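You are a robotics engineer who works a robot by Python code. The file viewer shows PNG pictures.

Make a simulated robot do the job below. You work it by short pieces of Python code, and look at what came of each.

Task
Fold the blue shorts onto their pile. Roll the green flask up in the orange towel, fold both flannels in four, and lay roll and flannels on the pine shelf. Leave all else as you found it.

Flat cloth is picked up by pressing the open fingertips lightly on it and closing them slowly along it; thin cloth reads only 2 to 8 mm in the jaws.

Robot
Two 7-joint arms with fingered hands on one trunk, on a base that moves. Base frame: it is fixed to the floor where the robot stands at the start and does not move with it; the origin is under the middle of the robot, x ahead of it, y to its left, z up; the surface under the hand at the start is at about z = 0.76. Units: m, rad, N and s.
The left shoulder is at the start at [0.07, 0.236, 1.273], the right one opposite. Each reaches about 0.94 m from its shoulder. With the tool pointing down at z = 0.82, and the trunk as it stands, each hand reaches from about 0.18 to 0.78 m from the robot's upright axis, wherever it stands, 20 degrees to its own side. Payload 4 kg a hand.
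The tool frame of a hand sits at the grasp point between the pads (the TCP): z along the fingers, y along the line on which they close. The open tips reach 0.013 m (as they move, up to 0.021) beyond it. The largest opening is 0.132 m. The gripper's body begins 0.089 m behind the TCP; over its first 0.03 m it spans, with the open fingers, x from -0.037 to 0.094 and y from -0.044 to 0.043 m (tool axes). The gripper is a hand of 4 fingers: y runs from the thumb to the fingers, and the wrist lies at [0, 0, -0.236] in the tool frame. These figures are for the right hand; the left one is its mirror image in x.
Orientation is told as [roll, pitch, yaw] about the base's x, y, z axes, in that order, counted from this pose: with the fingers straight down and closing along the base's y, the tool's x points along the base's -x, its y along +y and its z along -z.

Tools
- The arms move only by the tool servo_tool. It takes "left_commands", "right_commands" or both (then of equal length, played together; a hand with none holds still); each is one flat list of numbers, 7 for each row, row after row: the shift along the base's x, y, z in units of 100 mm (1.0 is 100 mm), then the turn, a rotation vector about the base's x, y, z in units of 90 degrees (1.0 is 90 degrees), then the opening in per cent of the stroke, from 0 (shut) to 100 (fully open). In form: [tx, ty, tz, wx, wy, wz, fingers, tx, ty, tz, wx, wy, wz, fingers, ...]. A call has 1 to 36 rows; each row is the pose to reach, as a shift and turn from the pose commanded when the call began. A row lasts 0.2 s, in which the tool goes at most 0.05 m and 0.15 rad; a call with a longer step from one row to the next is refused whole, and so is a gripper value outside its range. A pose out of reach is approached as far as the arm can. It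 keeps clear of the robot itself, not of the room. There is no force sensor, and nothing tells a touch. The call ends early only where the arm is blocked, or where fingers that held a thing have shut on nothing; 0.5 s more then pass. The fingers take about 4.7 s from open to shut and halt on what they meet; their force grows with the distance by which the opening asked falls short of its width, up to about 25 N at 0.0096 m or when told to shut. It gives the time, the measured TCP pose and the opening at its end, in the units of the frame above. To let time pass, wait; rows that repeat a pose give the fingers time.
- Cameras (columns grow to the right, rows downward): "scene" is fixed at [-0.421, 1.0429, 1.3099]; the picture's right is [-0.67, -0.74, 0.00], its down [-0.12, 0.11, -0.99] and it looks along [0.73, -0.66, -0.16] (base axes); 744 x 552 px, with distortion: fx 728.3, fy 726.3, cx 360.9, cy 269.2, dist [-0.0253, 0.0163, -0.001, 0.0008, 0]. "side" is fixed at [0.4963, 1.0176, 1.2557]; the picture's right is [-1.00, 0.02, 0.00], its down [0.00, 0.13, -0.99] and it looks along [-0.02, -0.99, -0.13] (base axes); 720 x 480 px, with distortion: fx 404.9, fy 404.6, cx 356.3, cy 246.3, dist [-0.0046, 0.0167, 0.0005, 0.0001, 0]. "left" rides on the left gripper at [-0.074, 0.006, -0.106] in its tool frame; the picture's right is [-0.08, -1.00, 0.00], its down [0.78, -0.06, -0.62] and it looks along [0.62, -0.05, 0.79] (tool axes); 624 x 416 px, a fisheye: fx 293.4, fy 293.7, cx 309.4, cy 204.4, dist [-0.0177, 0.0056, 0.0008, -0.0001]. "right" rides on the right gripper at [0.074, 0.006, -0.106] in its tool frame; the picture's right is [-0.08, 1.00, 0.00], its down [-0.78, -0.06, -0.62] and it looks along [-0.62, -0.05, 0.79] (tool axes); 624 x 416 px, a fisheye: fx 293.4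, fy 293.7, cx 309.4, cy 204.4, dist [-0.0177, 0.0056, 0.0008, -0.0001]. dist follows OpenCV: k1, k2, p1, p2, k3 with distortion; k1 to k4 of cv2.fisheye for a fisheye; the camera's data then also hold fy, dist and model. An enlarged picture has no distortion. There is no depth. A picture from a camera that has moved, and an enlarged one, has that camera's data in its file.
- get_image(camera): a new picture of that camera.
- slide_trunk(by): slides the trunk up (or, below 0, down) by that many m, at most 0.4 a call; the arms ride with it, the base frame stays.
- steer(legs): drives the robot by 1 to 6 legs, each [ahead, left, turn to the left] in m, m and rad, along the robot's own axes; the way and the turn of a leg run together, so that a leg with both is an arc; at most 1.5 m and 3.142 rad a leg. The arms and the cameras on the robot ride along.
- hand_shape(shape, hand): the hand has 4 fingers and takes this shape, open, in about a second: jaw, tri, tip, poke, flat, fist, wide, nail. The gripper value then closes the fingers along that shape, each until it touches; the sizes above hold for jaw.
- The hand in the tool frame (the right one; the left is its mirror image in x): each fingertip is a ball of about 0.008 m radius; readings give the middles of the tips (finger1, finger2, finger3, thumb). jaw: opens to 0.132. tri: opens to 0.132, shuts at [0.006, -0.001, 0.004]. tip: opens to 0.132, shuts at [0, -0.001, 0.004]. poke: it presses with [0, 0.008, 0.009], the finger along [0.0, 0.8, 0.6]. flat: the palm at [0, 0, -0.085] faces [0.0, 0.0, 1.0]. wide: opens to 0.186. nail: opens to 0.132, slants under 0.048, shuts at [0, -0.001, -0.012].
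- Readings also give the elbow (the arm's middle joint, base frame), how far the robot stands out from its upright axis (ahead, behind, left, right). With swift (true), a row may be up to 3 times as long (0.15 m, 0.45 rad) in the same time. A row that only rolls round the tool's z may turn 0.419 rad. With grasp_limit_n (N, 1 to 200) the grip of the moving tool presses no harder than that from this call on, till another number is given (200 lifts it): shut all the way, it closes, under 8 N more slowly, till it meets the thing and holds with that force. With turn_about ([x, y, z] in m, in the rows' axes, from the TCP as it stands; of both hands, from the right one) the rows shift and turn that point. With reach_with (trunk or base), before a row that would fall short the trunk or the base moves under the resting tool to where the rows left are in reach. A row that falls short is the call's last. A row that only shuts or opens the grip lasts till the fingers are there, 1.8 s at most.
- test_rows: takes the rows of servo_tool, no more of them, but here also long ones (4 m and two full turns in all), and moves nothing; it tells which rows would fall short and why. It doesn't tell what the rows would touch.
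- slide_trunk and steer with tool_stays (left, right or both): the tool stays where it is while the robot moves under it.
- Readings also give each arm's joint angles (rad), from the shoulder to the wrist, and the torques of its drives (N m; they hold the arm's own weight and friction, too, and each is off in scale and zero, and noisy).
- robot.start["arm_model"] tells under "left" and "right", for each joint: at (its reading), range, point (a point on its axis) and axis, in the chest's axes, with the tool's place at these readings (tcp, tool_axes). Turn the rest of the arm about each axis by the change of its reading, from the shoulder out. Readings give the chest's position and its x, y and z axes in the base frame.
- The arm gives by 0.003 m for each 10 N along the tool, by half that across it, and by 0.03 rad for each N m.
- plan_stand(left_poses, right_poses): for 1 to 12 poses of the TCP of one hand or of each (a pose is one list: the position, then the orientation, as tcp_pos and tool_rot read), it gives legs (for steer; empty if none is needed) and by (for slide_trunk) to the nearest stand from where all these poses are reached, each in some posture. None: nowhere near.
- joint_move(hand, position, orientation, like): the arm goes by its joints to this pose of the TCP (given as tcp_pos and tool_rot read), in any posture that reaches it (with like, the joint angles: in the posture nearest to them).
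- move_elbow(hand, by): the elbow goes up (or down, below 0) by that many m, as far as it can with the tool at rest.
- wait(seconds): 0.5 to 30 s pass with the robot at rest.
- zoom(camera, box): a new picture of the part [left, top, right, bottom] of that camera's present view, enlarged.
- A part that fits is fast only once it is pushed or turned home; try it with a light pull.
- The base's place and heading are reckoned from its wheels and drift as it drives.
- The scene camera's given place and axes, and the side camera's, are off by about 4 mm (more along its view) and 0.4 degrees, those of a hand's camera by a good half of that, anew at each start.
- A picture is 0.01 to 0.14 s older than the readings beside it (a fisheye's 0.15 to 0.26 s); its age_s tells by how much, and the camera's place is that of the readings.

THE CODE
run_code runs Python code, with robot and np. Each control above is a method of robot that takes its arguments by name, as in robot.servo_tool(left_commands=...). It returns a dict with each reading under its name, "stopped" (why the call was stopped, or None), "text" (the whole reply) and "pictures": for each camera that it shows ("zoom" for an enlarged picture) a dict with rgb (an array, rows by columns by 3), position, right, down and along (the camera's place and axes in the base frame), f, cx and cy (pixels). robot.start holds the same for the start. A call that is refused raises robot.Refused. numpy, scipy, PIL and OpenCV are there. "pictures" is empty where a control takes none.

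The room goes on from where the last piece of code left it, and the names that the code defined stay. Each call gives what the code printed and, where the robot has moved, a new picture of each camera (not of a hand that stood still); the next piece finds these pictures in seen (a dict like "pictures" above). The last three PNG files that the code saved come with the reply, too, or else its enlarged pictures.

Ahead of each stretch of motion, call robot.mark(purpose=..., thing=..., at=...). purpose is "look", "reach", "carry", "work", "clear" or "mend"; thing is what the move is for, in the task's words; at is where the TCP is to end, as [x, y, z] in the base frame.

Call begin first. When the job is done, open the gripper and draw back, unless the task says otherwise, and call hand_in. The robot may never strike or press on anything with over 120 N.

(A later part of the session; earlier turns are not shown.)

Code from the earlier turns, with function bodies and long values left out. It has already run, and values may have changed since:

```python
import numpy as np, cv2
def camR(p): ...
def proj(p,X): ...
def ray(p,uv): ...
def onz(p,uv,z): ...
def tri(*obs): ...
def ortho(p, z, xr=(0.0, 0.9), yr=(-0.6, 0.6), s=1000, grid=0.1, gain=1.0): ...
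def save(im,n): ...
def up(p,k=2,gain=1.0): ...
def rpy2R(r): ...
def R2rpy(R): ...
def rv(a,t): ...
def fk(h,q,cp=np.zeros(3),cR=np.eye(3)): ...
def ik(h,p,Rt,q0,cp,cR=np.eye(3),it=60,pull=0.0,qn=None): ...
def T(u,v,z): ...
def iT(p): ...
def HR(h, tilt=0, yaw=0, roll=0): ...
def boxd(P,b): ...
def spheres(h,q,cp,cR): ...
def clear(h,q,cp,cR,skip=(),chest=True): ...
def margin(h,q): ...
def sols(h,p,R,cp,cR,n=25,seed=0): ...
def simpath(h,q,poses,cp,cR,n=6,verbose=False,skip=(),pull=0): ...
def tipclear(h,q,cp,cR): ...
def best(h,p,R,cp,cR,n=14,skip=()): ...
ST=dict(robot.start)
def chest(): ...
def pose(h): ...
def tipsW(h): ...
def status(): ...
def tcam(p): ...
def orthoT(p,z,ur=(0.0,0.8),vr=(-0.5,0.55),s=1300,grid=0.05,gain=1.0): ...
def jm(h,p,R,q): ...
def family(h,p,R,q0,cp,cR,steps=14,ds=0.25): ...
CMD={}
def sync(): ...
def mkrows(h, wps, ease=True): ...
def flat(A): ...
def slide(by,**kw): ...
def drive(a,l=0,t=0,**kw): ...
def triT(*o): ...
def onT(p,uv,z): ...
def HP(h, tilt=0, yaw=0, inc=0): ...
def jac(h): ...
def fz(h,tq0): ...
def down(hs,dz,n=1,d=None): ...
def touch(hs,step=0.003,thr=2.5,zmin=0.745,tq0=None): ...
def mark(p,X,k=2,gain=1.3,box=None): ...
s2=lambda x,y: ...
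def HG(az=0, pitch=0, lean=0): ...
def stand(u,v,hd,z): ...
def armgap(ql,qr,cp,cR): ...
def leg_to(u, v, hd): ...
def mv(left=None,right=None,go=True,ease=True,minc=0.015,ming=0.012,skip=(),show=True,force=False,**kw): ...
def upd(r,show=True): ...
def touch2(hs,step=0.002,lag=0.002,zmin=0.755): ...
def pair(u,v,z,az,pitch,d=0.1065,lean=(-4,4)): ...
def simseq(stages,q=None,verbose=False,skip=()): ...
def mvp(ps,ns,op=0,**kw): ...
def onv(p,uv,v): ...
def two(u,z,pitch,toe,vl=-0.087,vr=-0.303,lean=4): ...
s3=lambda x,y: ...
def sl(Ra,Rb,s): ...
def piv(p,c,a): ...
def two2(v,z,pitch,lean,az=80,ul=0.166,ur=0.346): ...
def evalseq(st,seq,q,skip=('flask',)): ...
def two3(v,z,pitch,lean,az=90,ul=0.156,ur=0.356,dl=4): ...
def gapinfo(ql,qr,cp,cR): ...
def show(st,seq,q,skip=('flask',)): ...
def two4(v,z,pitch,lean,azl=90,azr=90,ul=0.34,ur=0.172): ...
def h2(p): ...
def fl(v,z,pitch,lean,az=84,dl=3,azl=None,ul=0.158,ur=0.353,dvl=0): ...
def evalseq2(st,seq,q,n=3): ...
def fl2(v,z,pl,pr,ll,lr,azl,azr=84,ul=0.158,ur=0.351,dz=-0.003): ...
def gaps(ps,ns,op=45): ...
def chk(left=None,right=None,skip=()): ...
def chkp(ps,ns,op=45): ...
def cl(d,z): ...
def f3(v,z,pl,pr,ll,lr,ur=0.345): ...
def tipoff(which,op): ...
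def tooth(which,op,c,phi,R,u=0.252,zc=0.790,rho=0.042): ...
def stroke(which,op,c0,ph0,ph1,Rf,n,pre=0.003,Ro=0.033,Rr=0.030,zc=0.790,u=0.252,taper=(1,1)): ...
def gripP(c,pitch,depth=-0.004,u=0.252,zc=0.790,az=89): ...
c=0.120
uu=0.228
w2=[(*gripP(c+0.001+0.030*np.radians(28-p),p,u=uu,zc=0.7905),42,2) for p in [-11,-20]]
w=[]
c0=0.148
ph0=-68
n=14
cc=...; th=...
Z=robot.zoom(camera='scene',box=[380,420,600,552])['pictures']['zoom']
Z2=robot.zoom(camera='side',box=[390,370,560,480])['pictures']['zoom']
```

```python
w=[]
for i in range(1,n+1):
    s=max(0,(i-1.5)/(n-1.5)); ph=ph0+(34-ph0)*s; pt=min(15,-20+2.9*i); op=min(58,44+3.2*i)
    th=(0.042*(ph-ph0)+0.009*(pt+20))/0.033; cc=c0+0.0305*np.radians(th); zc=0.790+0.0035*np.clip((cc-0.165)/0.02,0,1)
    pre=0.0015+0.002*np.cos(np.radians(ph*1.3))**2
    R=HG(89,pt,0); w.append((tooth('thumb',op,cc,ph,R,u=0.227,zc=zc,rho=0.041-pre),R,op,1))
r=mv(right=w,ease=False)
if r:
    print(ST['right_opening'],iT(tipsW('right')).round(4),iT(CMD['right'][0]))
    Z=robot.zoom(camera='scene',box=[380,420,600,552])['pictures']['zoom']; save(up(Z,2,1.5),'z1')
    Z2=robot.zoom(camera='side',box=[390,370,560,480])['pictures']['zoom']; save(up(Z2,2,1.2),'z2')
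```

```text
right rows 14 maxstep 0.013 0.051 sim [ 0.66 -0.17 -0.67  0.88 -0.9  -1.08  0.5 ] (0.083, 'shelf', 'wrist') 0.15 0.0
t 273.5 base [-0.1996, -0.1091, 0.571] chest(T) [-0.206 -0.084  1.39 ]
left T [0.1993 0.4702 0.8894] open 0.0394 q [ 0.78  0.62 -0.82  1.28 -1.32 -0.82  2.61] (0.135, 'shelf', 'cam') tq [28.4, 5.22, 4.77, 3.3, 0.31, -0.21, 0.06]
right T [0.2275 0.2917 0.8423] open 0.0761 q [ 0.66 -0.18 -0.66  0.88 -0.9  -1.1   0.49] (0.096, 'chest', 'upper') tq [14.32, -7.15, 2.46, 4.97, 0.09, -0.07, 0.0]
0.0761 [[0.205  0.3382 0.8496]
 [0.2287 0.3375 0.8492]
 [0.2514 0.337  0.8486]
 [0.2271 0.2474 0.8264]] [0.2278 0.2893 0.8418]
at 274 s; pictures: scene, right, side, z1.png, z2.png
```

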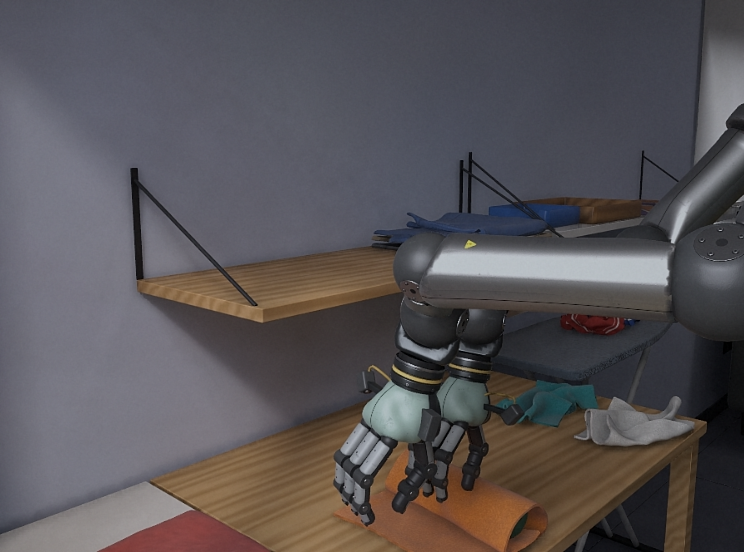

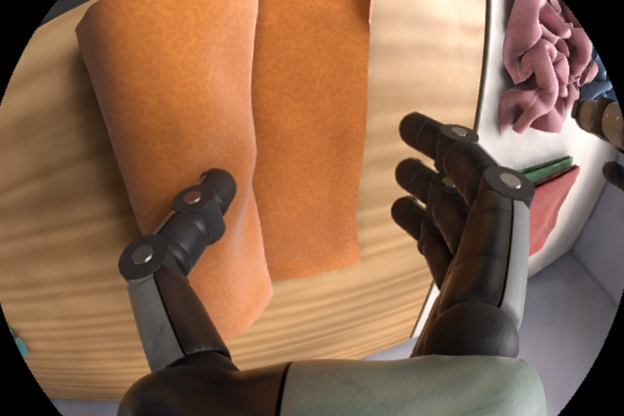

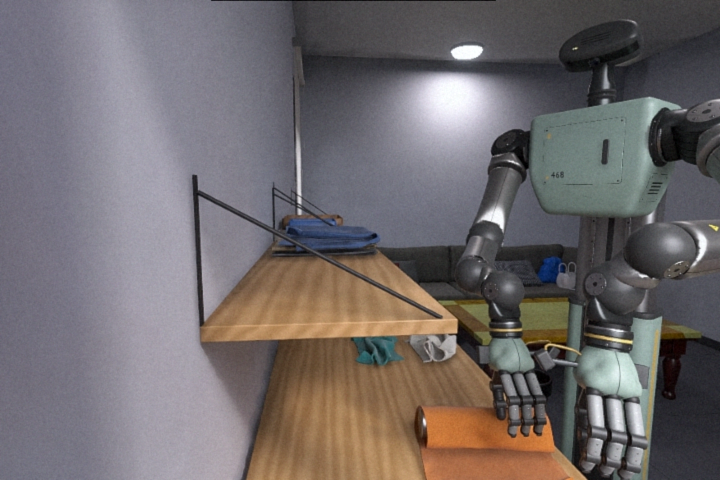

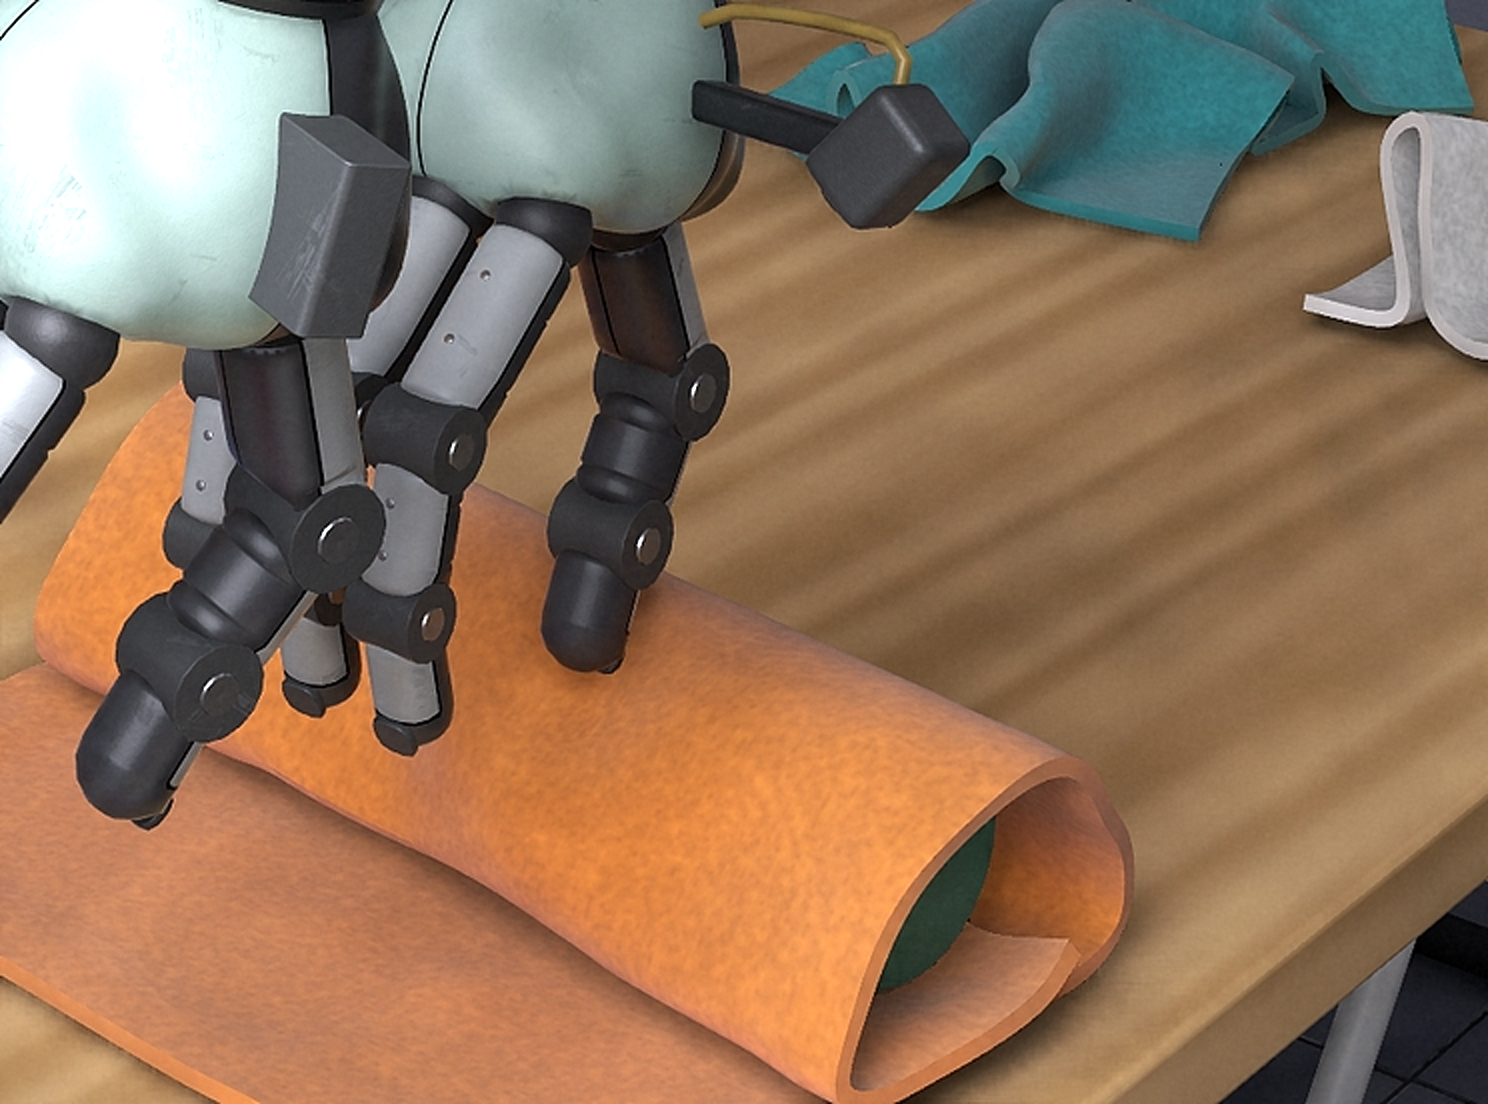

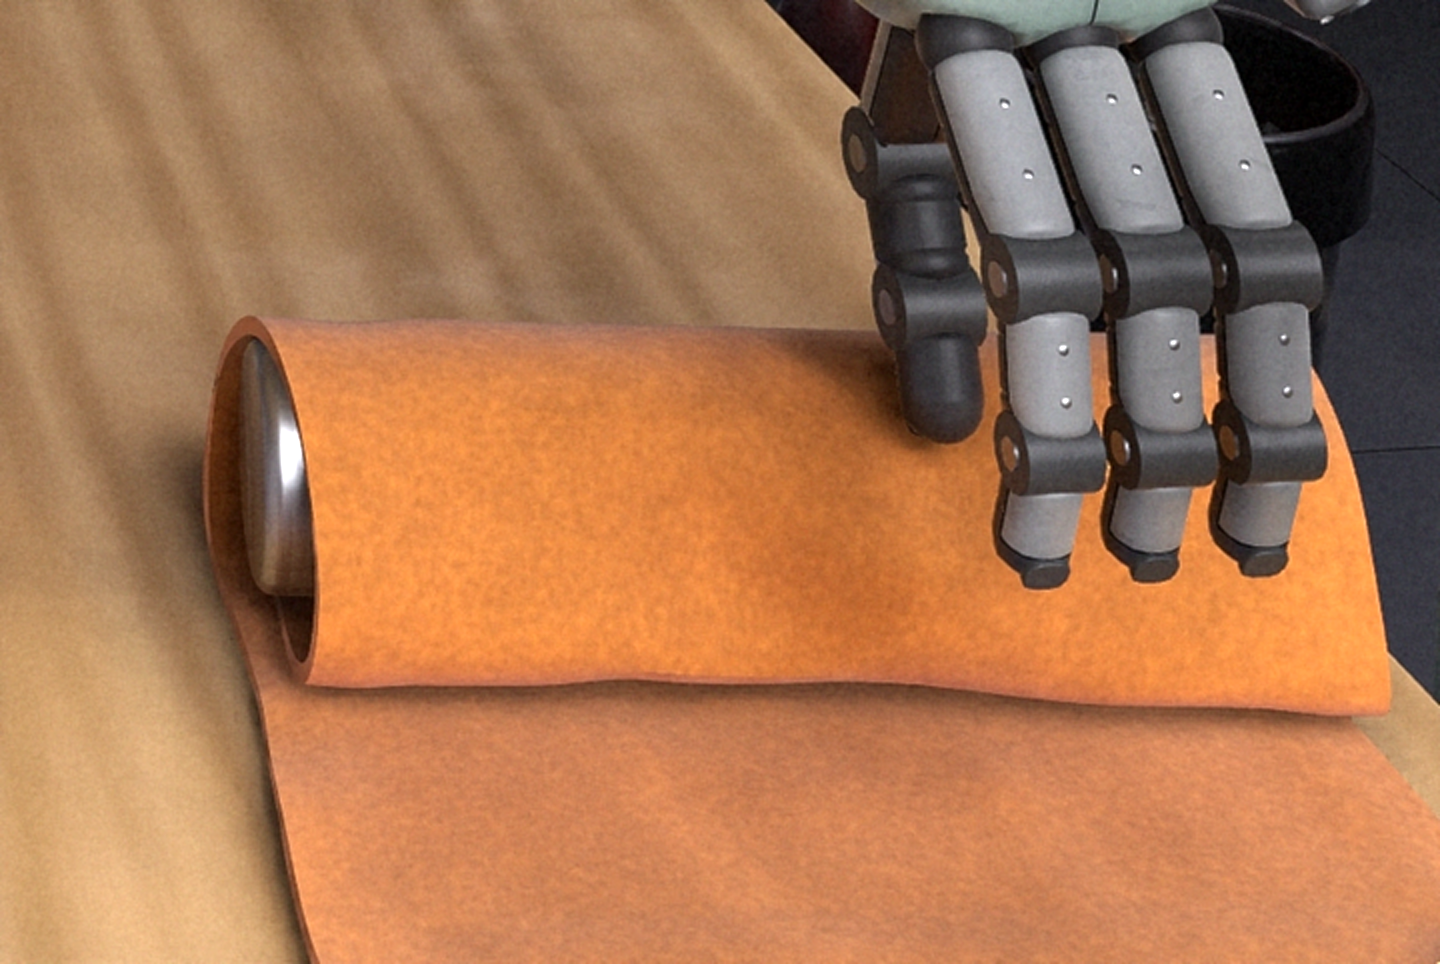

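```python
Rr=seen['right']
save(np.hstack([orthoT(Rr,0.79,(0.08,0.42),(0.12,0.42),2400,0.025,1.0),orthoT(Rr,0.762,(0.08,0.42),(0.12,0.42),2400,0.025,1.0)]),'o1')
print(iT(Rr['position']))
for nm,uv,zz in [('far top',(250,316),0.829),('near top',(1300,337),0.829),('cap bottom',(270,595),0.772)]: print(nm,onT(Z2,[h2(uv)],zz))
print('near top (scene)',onT(Z,[h2((1060,757))],0.832), triT((Z,h2((1060,757))),(Z2,h2((1300,337)))))
```

```text
[0.1529 0.2714 0.946 ]
far top [0.3714 0.2093 0.829 ]
near top [0.1246 0.2438 0.829 ]
cap bottom [0.3716 0.2332 0.772 ]
near top (scene) [0.1238 0.2317 0.832 ] (array([0.122 , 0.2374, 0.8302]), [0.0043, 0.0043])
at 274 s; pictures: o1.png
```

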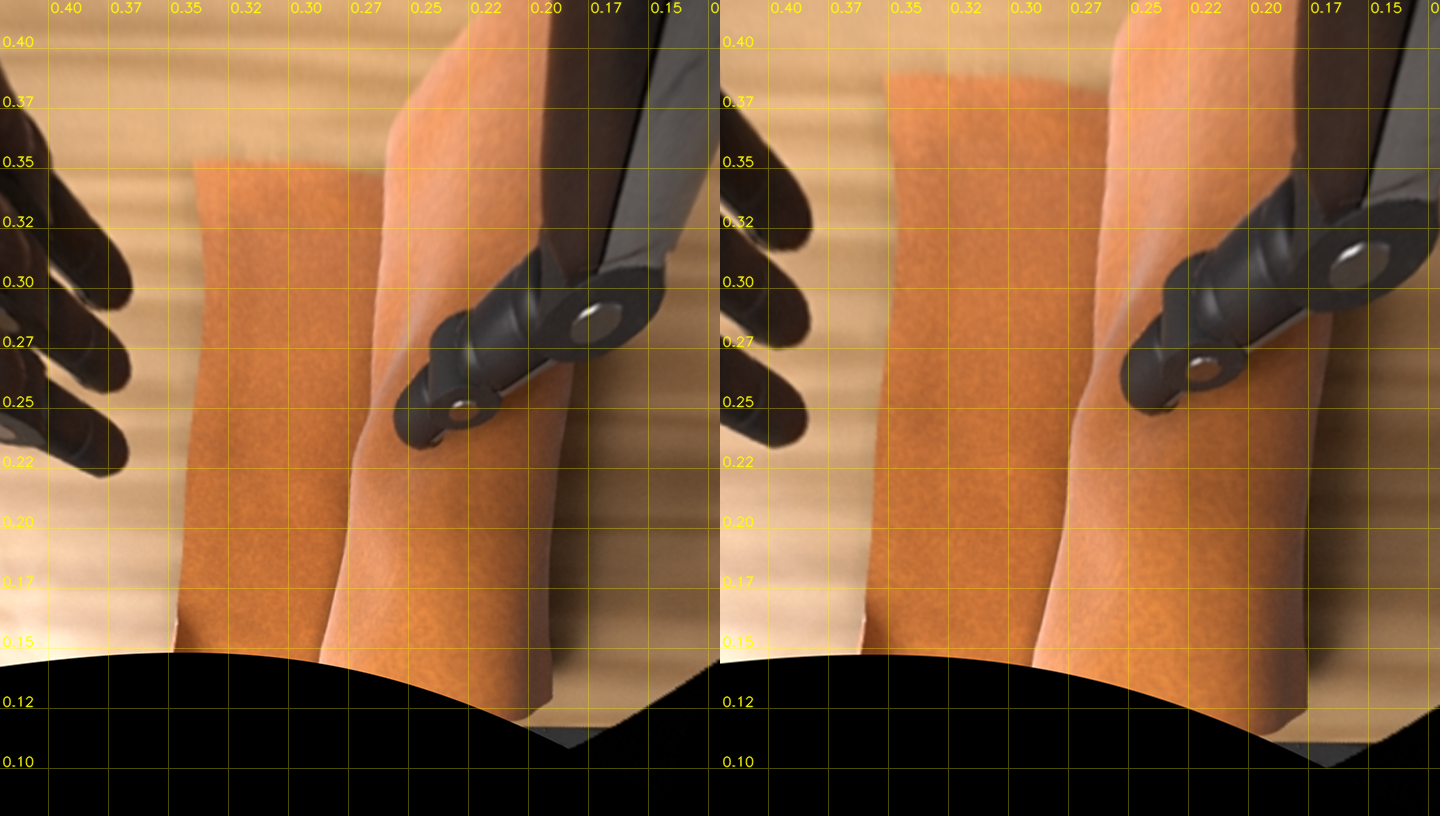

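```python
def gear(c0,R,op,u0,u1,zc=0.7935,ph0=-50,ph1=40,Ro0=0.033,Ro1=0.037,n=18,pre=0.003):
    s=op/100*0.132+0.018; out=[]; c=c0
    pt=np.degrees(np.arcsin(s/2/(0.5*(Ro0+Ro1)+0.009-pre))); tot=(pt-ph0)+(ph1+pt); prev=0
    for i in range(n+1):
        a=tot*i/n; f=i/n; Ro=Ro0+(Ro1-Ro0)*np.clip((f-0.25)/0.35,0,1); rho=Ro+0.009
        c+=0.0305*np.radians(a-prev)*1.26; prev=a
        wh,ph=('finger',ph0+a) if ph0+a<=pt else ('thumb',ph0+a-2*pt)
        k=pre*min(1,0.5+f*4,0.5+(1-f)*4)
        out.append((tooth(wh,op,c,ph,R,u0+(u1-u0)*f,zc,rho-k),R,op,1))
    return out,c,pt
Rg=HG(87,1,0)
g,c1,pt=gear(0.219,Rg,32,0.278,0.282); print(c1,pt,[iT(x[0]).round(3).tolist() for x in g[::3]])
lw=[(T(0.22,0.34,0.885),HG(80,10,-5),32,5),(T(0.27,0.19,0.865),HG(86,4,-1),32,5),(g[0][0]+T(0,-0.012,0.010),Rg,32,3),(g[0][0],Rg,32,2)]
rw=[(T(0.227,0.27,0.875),HG(87,15),56,3),(T(0.24,0.05,0.90),HG(70,14),52,6),(T(0.25,-0.12,0.92),HG(40,14),50,6)]
print(chk(left=lw+g[1:],right=rw))
```

```text
0.34278498595500556 47.27631098501184 [[0.276, 0.159, 0.824], [0.277, 0.198, 0.835], [0.278, 0.239, 0.837], [0.278, 0.28, 0.829], [0.282, 0.317, 0.838], [0.283, 0.36, 0.84], [0.284, 0.402, 0.832]]
(['left hand would fall short: row 5, 6, 7, 8, 9, 10, 11, 12, 13, 14 (row 5: joint 5, 7 at its end (1 is at the s'], (0.074, 'shelf', 'wrist'), 0.047)
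at 274 s; pictures: scene, side
```

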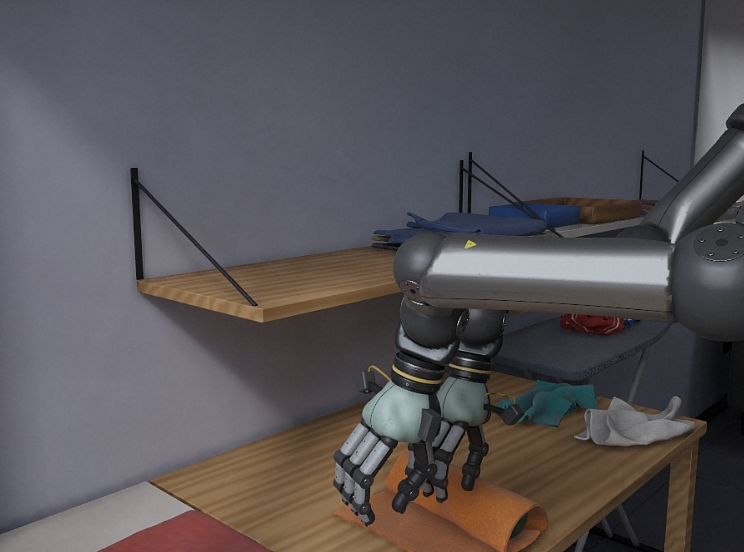

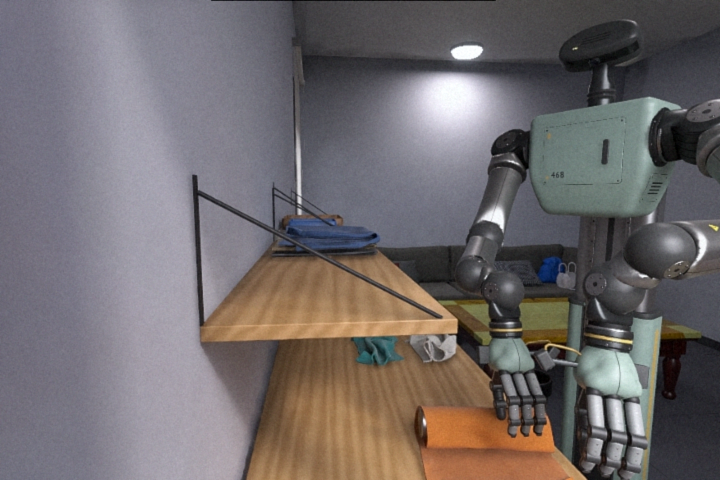

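```python
for azg in [87,80]:
  Rg=HG(azg,1,0); g,c1,pt=gear(0.219,Rg,32,0.278,0.282)
  for az1,p1,l1,z1 in [(65,10,-5,0.87),(60,20,-10,0.87),(70,5,-15,0.87),(75,25,0,0.875),(60,0,0,0.87),(70,20,-20,0.87)]:
    lw=[(T(0.23,0.34,z1),HG(az1,p1,l1),32,5),(T(0.27,0.19,z1-0.005),HG((az1+azg)/2,p1*0.6,l1*0.6),32,5),(g[0][0]+T(0,-0.012,0.010),Rg,32,4),(g[0][0],Rg,32,2)]
    print(azg,az1,p1,l1,chk(left=lw+g[1:],right=rw))
```

```text
87 65 10 -5 (['left hand would fall short: row 9, 10, 11 (row 9: joint 5, 7 at its end (1 is at the shoulder); short by 0.011'], (0.074, 'shelf', 'wrist'), 0.049)
87 60 20 -10 ([], (0.074, 'shelf', 'wrist'), 0.031)
87 70 5 -15 ([], (0.074, 'shelf', 'wrist'), 0.064)
87 75 25 0 (['left hand would fall short: row 5, 6, 7 (row 5: joint 5, 7 at its end (1 is at the shoulder); short by 0.022 m'], (0.074, 'shelf', 'wrist'), -0.004)
87 60 0 0 (['left hand would fall short: row 10, 11, 12 (row 10: joint 5, 7 at its end (1 is at the shoulder); short by 0.0'], (0.074, 'shelf', 'wrist'), 0.06)
87 70 20 -20 ([], (0.074, 'shelf', 'wrist'), 0.038)
80 65 10 -5 (['left hand would fall short: row 10, 11 (row 10: joint 5, 7 at its end (1 is at the shoulder); short by 0.011 m'], (0.07, 'shelf', 'wrist'), 0.049)
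80 60 20 -10 ([], (0.07, 'shelf', 'wrist'), 0.031)
80 70 5 -15 ([], (0.07, 'shelf', 'wrist'), 0.064)
80 75 25 0 (['left hand would fall short: row 5, 6, 7 (row 5: joint 5, 7 at its end (1 is at the shoulder); short by 0.022 m'], (0.07, 'shelf', 'wrist'), -0.004)
80 60 0 0 ([], (0.07, 'shelf', 'wrist'), 0.06)
80 70 20 -20 ([], (0.07, 'shelf', 'wrist'), 0.038)
at 274 s; pictures: scene, side
```

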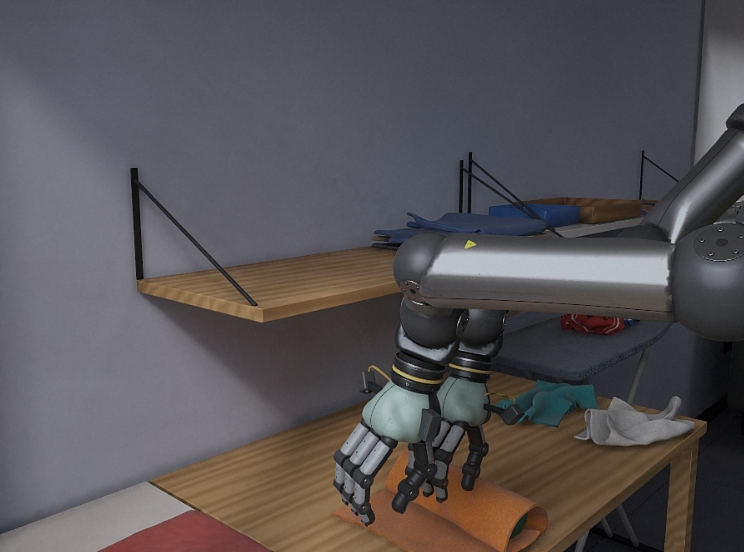

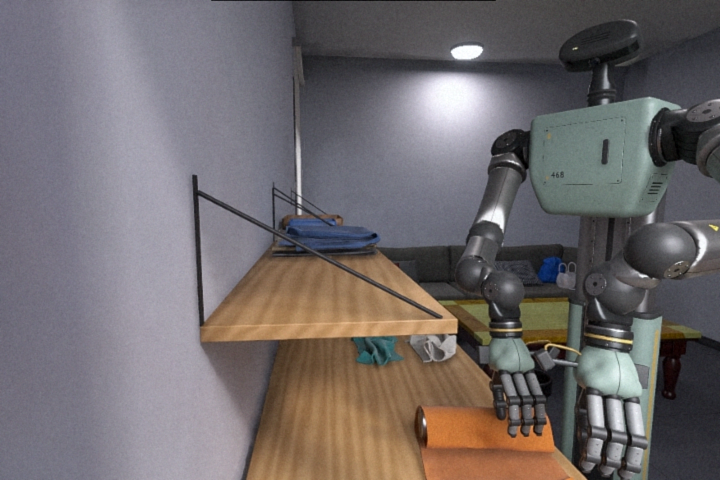

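```python
azg=86; Rg=HG(azg,1,0); g,c1,pt=gear(0.219,Rg,32,0.278,0.282)
lw=[(T(0.23,0.34,0.873),HG(70,5,-15),32,5),(T(0.27,0.19,0.867),HG(78,3,-9),32,5),(g[0][0]+T(0,-0.012,0.010),Rg,32,4)]
robot.mark(purpose='reach',thing='green flask in the orange towel',at=[float(x) for x in g[0][0]])
r=mv(left=lw,right=rw)
if r:
    L=robot.get_image(camera='left')['pictures']['left']
    save(np.hstack([orthoT(L,0.79,(0.08,0.42),(0.12,0.42),2400,0.025,1.0),orthoT(L,0.825,(0.08,0.42),(0.12,0.42),2400,0.025,1.0)]),'o1'); print(iT(L['position']))
    Z2=robot.zoom(camera='side',box=[390,370,590,480])['pictures']['zoom']; save(up(Z2,2,1.2),'z2')
```

```text
left rows 15 maxstep 0.036 0.072 sim [ 0.76 -0.09 -0.73  0.83 -1.36 -1.16  2.98] (0.081, 'shelf', 'wrist') 0.0 0.0
right rows 15 maxstep 0.046 0.117 sim [-0.22 -0.4   0.43  2.25 -0.65 -1.72 -0.12] (0.078, 'chest', 'fore') 0.0 0.0
t 279.2 base [-0.1996, -0.1091, 0.571] chest(T) [-0.205 -0.088  1.39 ]
left T [0.2758 0.1468 0.8335] open 0.0394 q [ 0.72 -0.09 -0.66  0.85 -1.36 -1.22  2.93] (0.082, 'shelf', 'wrist') tq [29.33, -5.53, 1.84, 4.81, 0.06, 0.09, -0.04]
right T [ 0.2497 -0.1189  0.9205] open 0.0672 q [ 0.86  1.06 -1.36  2.22 -1.23 -0.7   2.33] (0.131, 'rodR', 'fore') tq [10.11, 6.23, 5.91, 2.2, 0.36, -0.44, 0.0]
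[0.349  0.1455 0.9389]
at 279 s; pictures: scene, right, left, side, o1.png, z2.png
```

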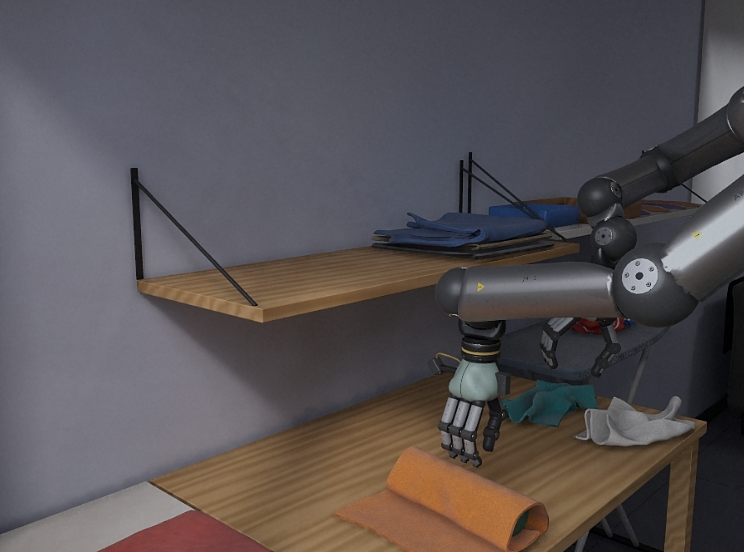

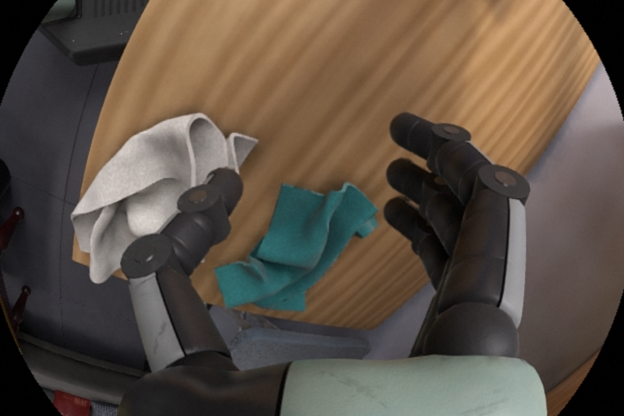

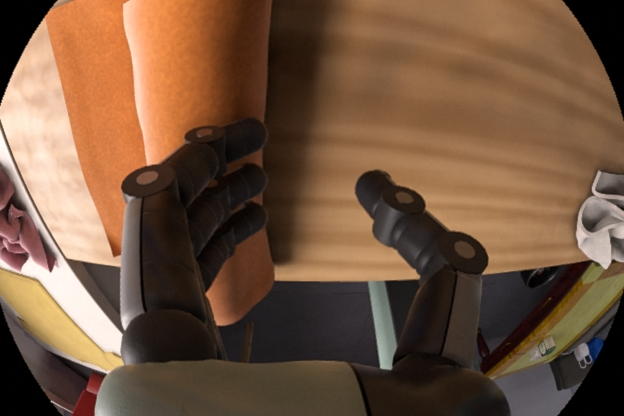

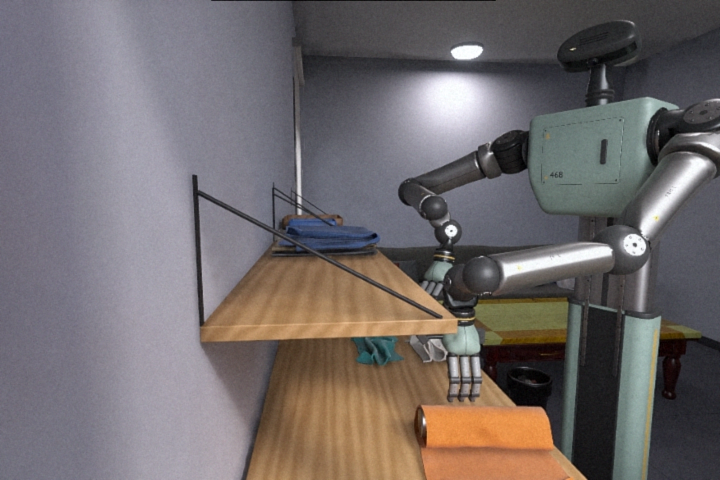

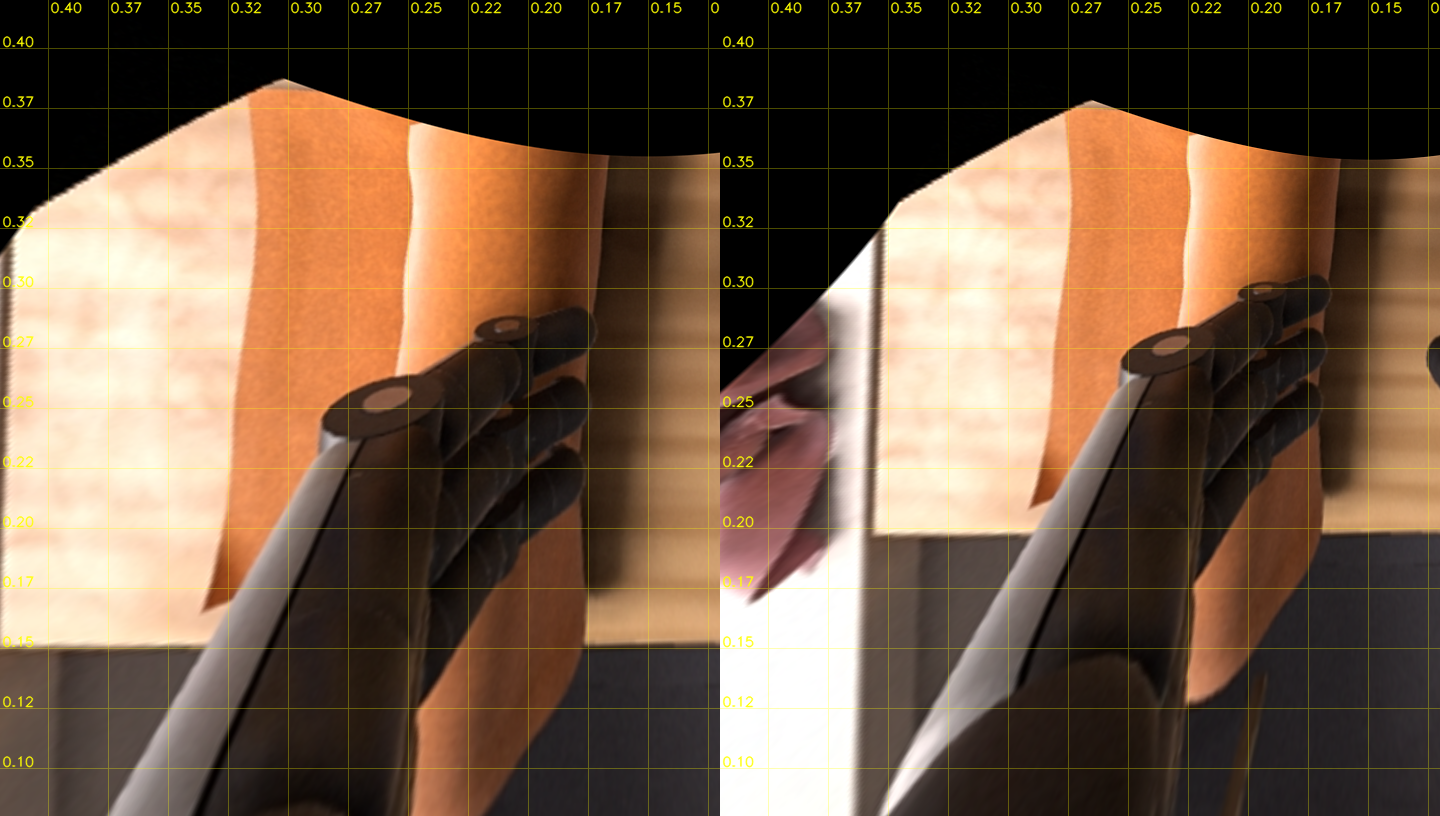

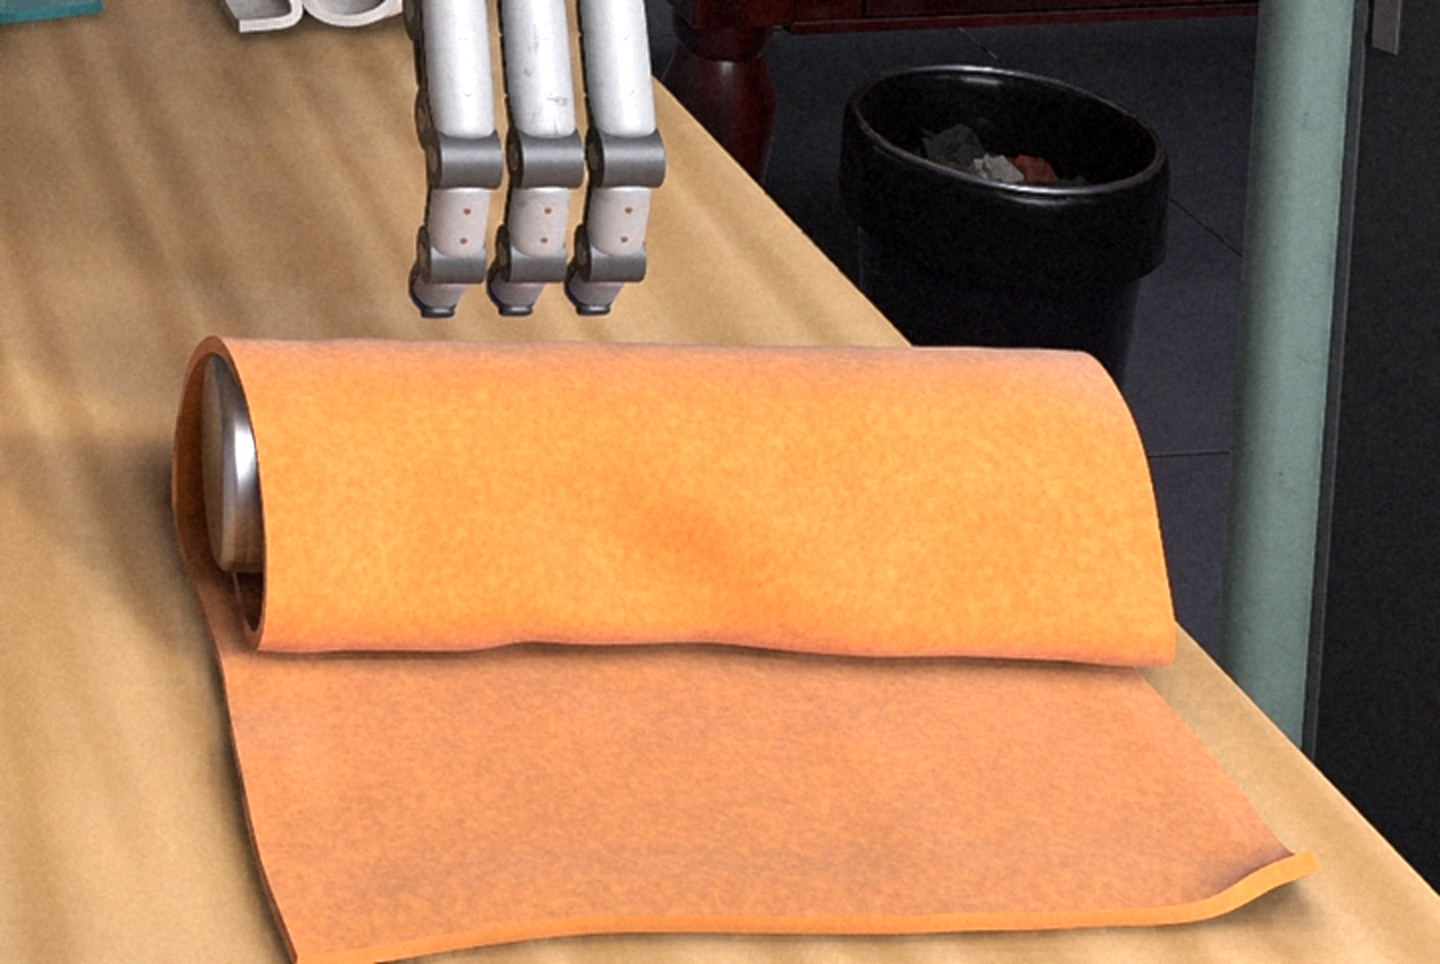

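```python
g,c1,pt=gear(0.210,Rg,32,0.276,0.281,ph0=-50,ph1=40,n=20); print(c1)
robot.mark(purpose='work',thing='green flask in the orange towel',at=[float(x) for x in g[-1][0]])
r=mv(left=[(g[0][0],Rg,32,2)]+g[1:],ease=False)
if r:
    print(iT(tipsW('left')).round(4),iT(CMD['left'][0]))
    L=robot.get_image(camera='left')['pictures']['left']
    save(orthoT(L,0.79,(0.08,0.42),(0.2,0.5),2400,0.025,1.0),'o1'); print(iT(L['position']))
    Z=robot.zoom(camera='scene',box=[300,420,560,552])['pictures']['zoom']; save(up(Z,2,1.5),'z1')
    Z2=robot.zoom(camera='side',box=[400,370,610,480])['pictures']['zoom']; save(up(Z2,2,1.2),'z2')
```

```text
0.3337849859550058
left rows 22 maxstep 0.013 0.000 sim [ 0.99  0.12 -0.62  0.35 -1.06 -0.92  2.26] (0.074, 'shelf', 'wrist') 0.09 0.0
t 284.1 base [-0.1996, -0.1091, 0.571] chest(T) [-0.205 -0.087  1.39 ]
left T [0.2832 0.394  0.8326] open 0.0402 q [ 0.86  0.11 -0.33  0.53 -0.96 -1.2   2.07] (0.074, 'shelf', 'wrist') tq [31.67, 0.89, 0.93, 4.55, 0.03, -0.06, 0.02]
right T [ 0.2497 -0.1186  0.9206] open 0.0672 q [ 0.86  1.06 -1.36  2.22 -1.23 -0.7   2.33] (0.131, 'rodR', 'fore') tq [9.79, 6.83, 6.1, 2.63, 0.36, -0.38, -0.03]
[[0.3081 0.4211 0.8271]
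 [0.2857 0.423  0.8289]
 [0.2624 0.4239 0.8282]
 [0.2809 0.3635 0.828 ]] [0.2832 0.3934 0.8321]
[0.357  0.3927 0.9376]
at 284 s; pictures: scene, left, side, o1.png, z1.png, z2.png
```

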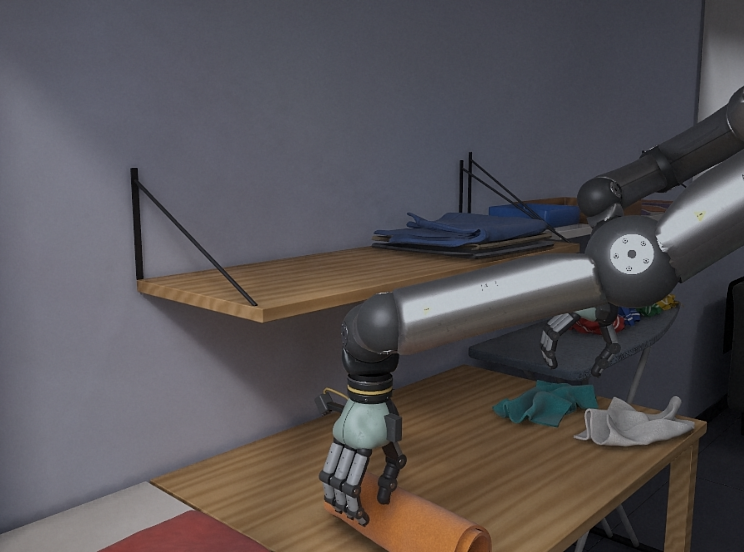

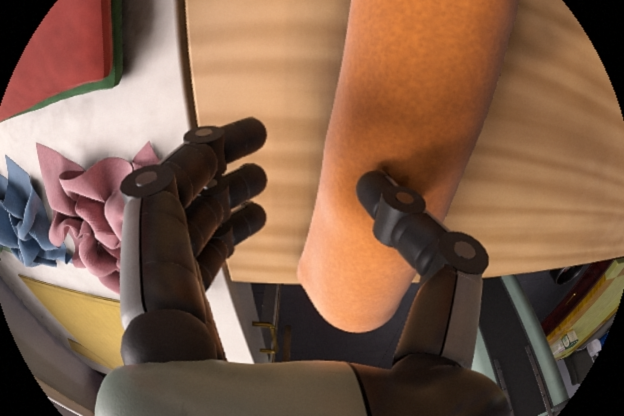

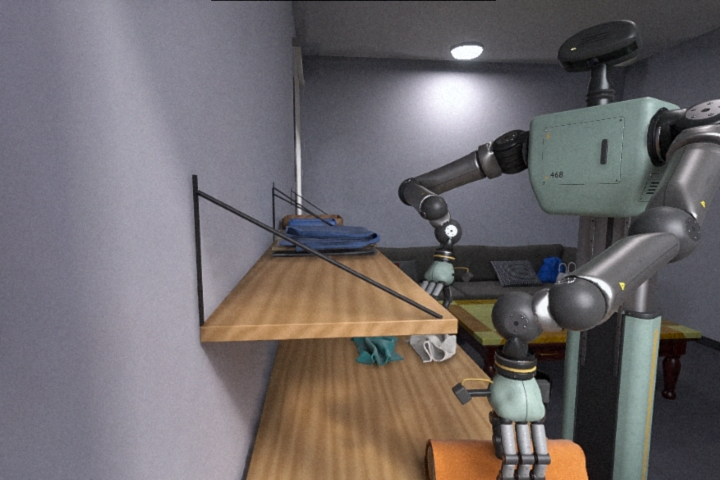

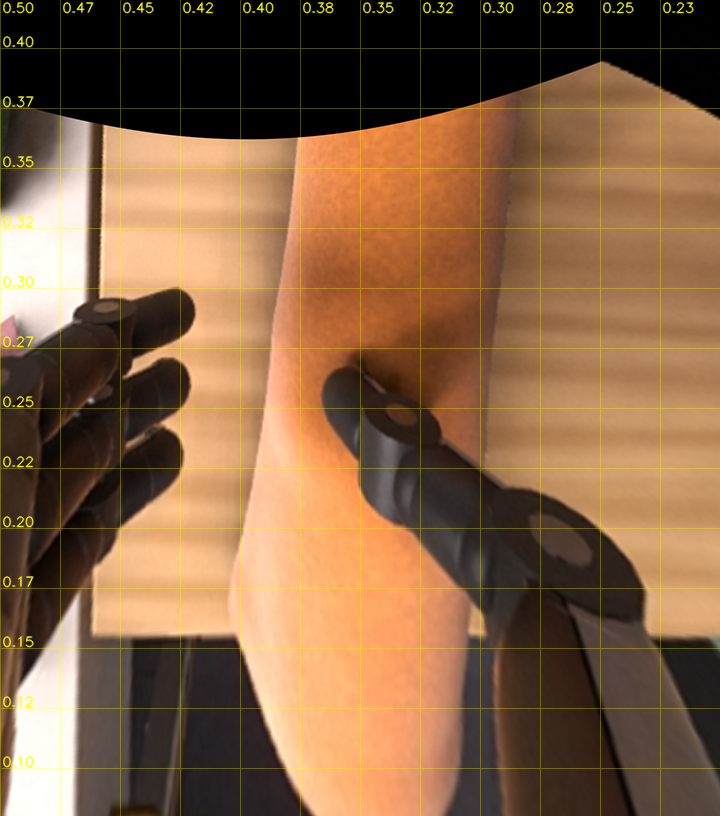

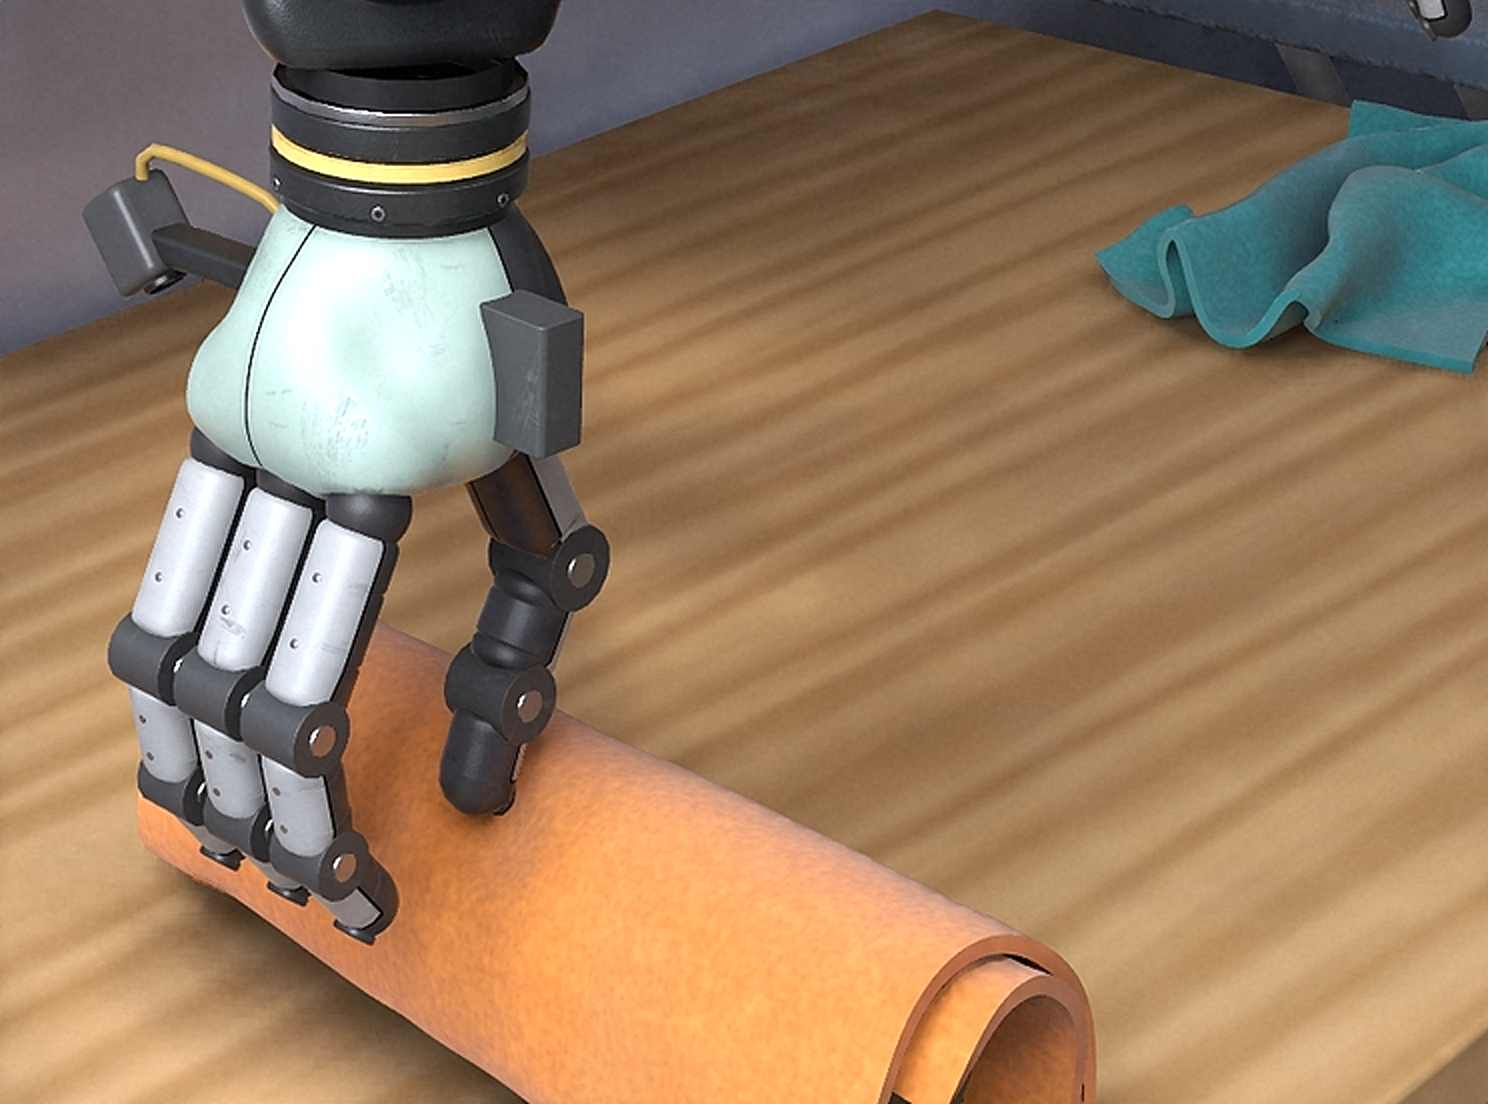

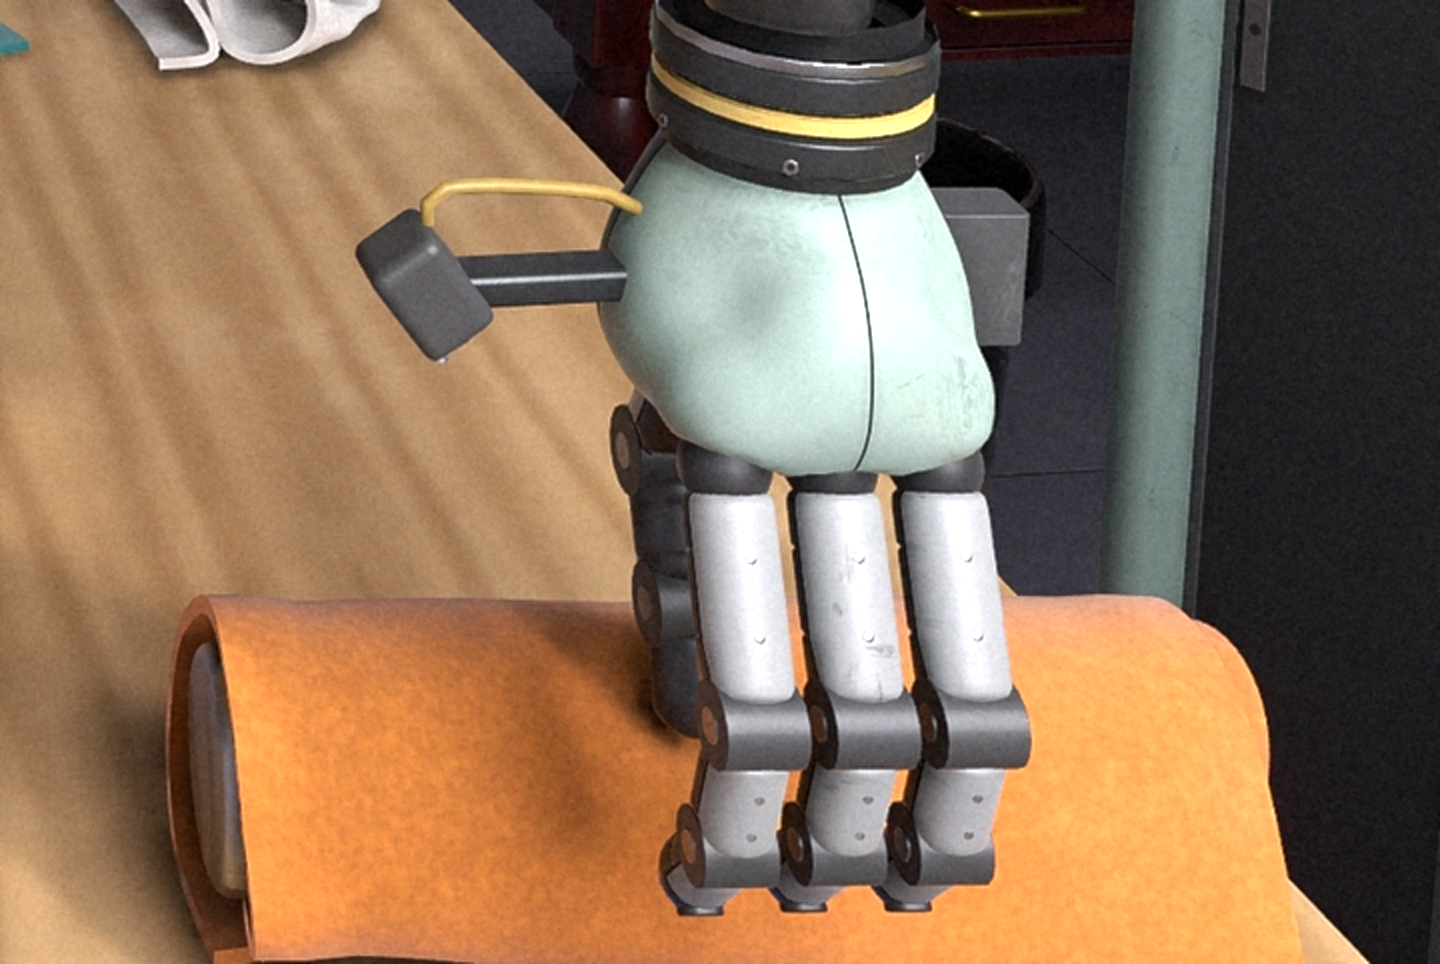

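```python
Zs=robot.zoom(camera='scene',box=[560,375,710,470])['pictures']['zoom']; save(up(Zs,2,1.45),'zw')
Zt=robot.zoom(camera='scene',box=[485,355,609,447])['pictures']['zoom']; save(up(Zt,2,1.7),'zt')
Zd=robot.zoom(camera='side',box=[345,310,465,390])['pictures']['zoom']; save(up(Zd,2,1.3),'zd')
```

```text
at 284 s; pictures: zw.png, zt.png, zd.png
```

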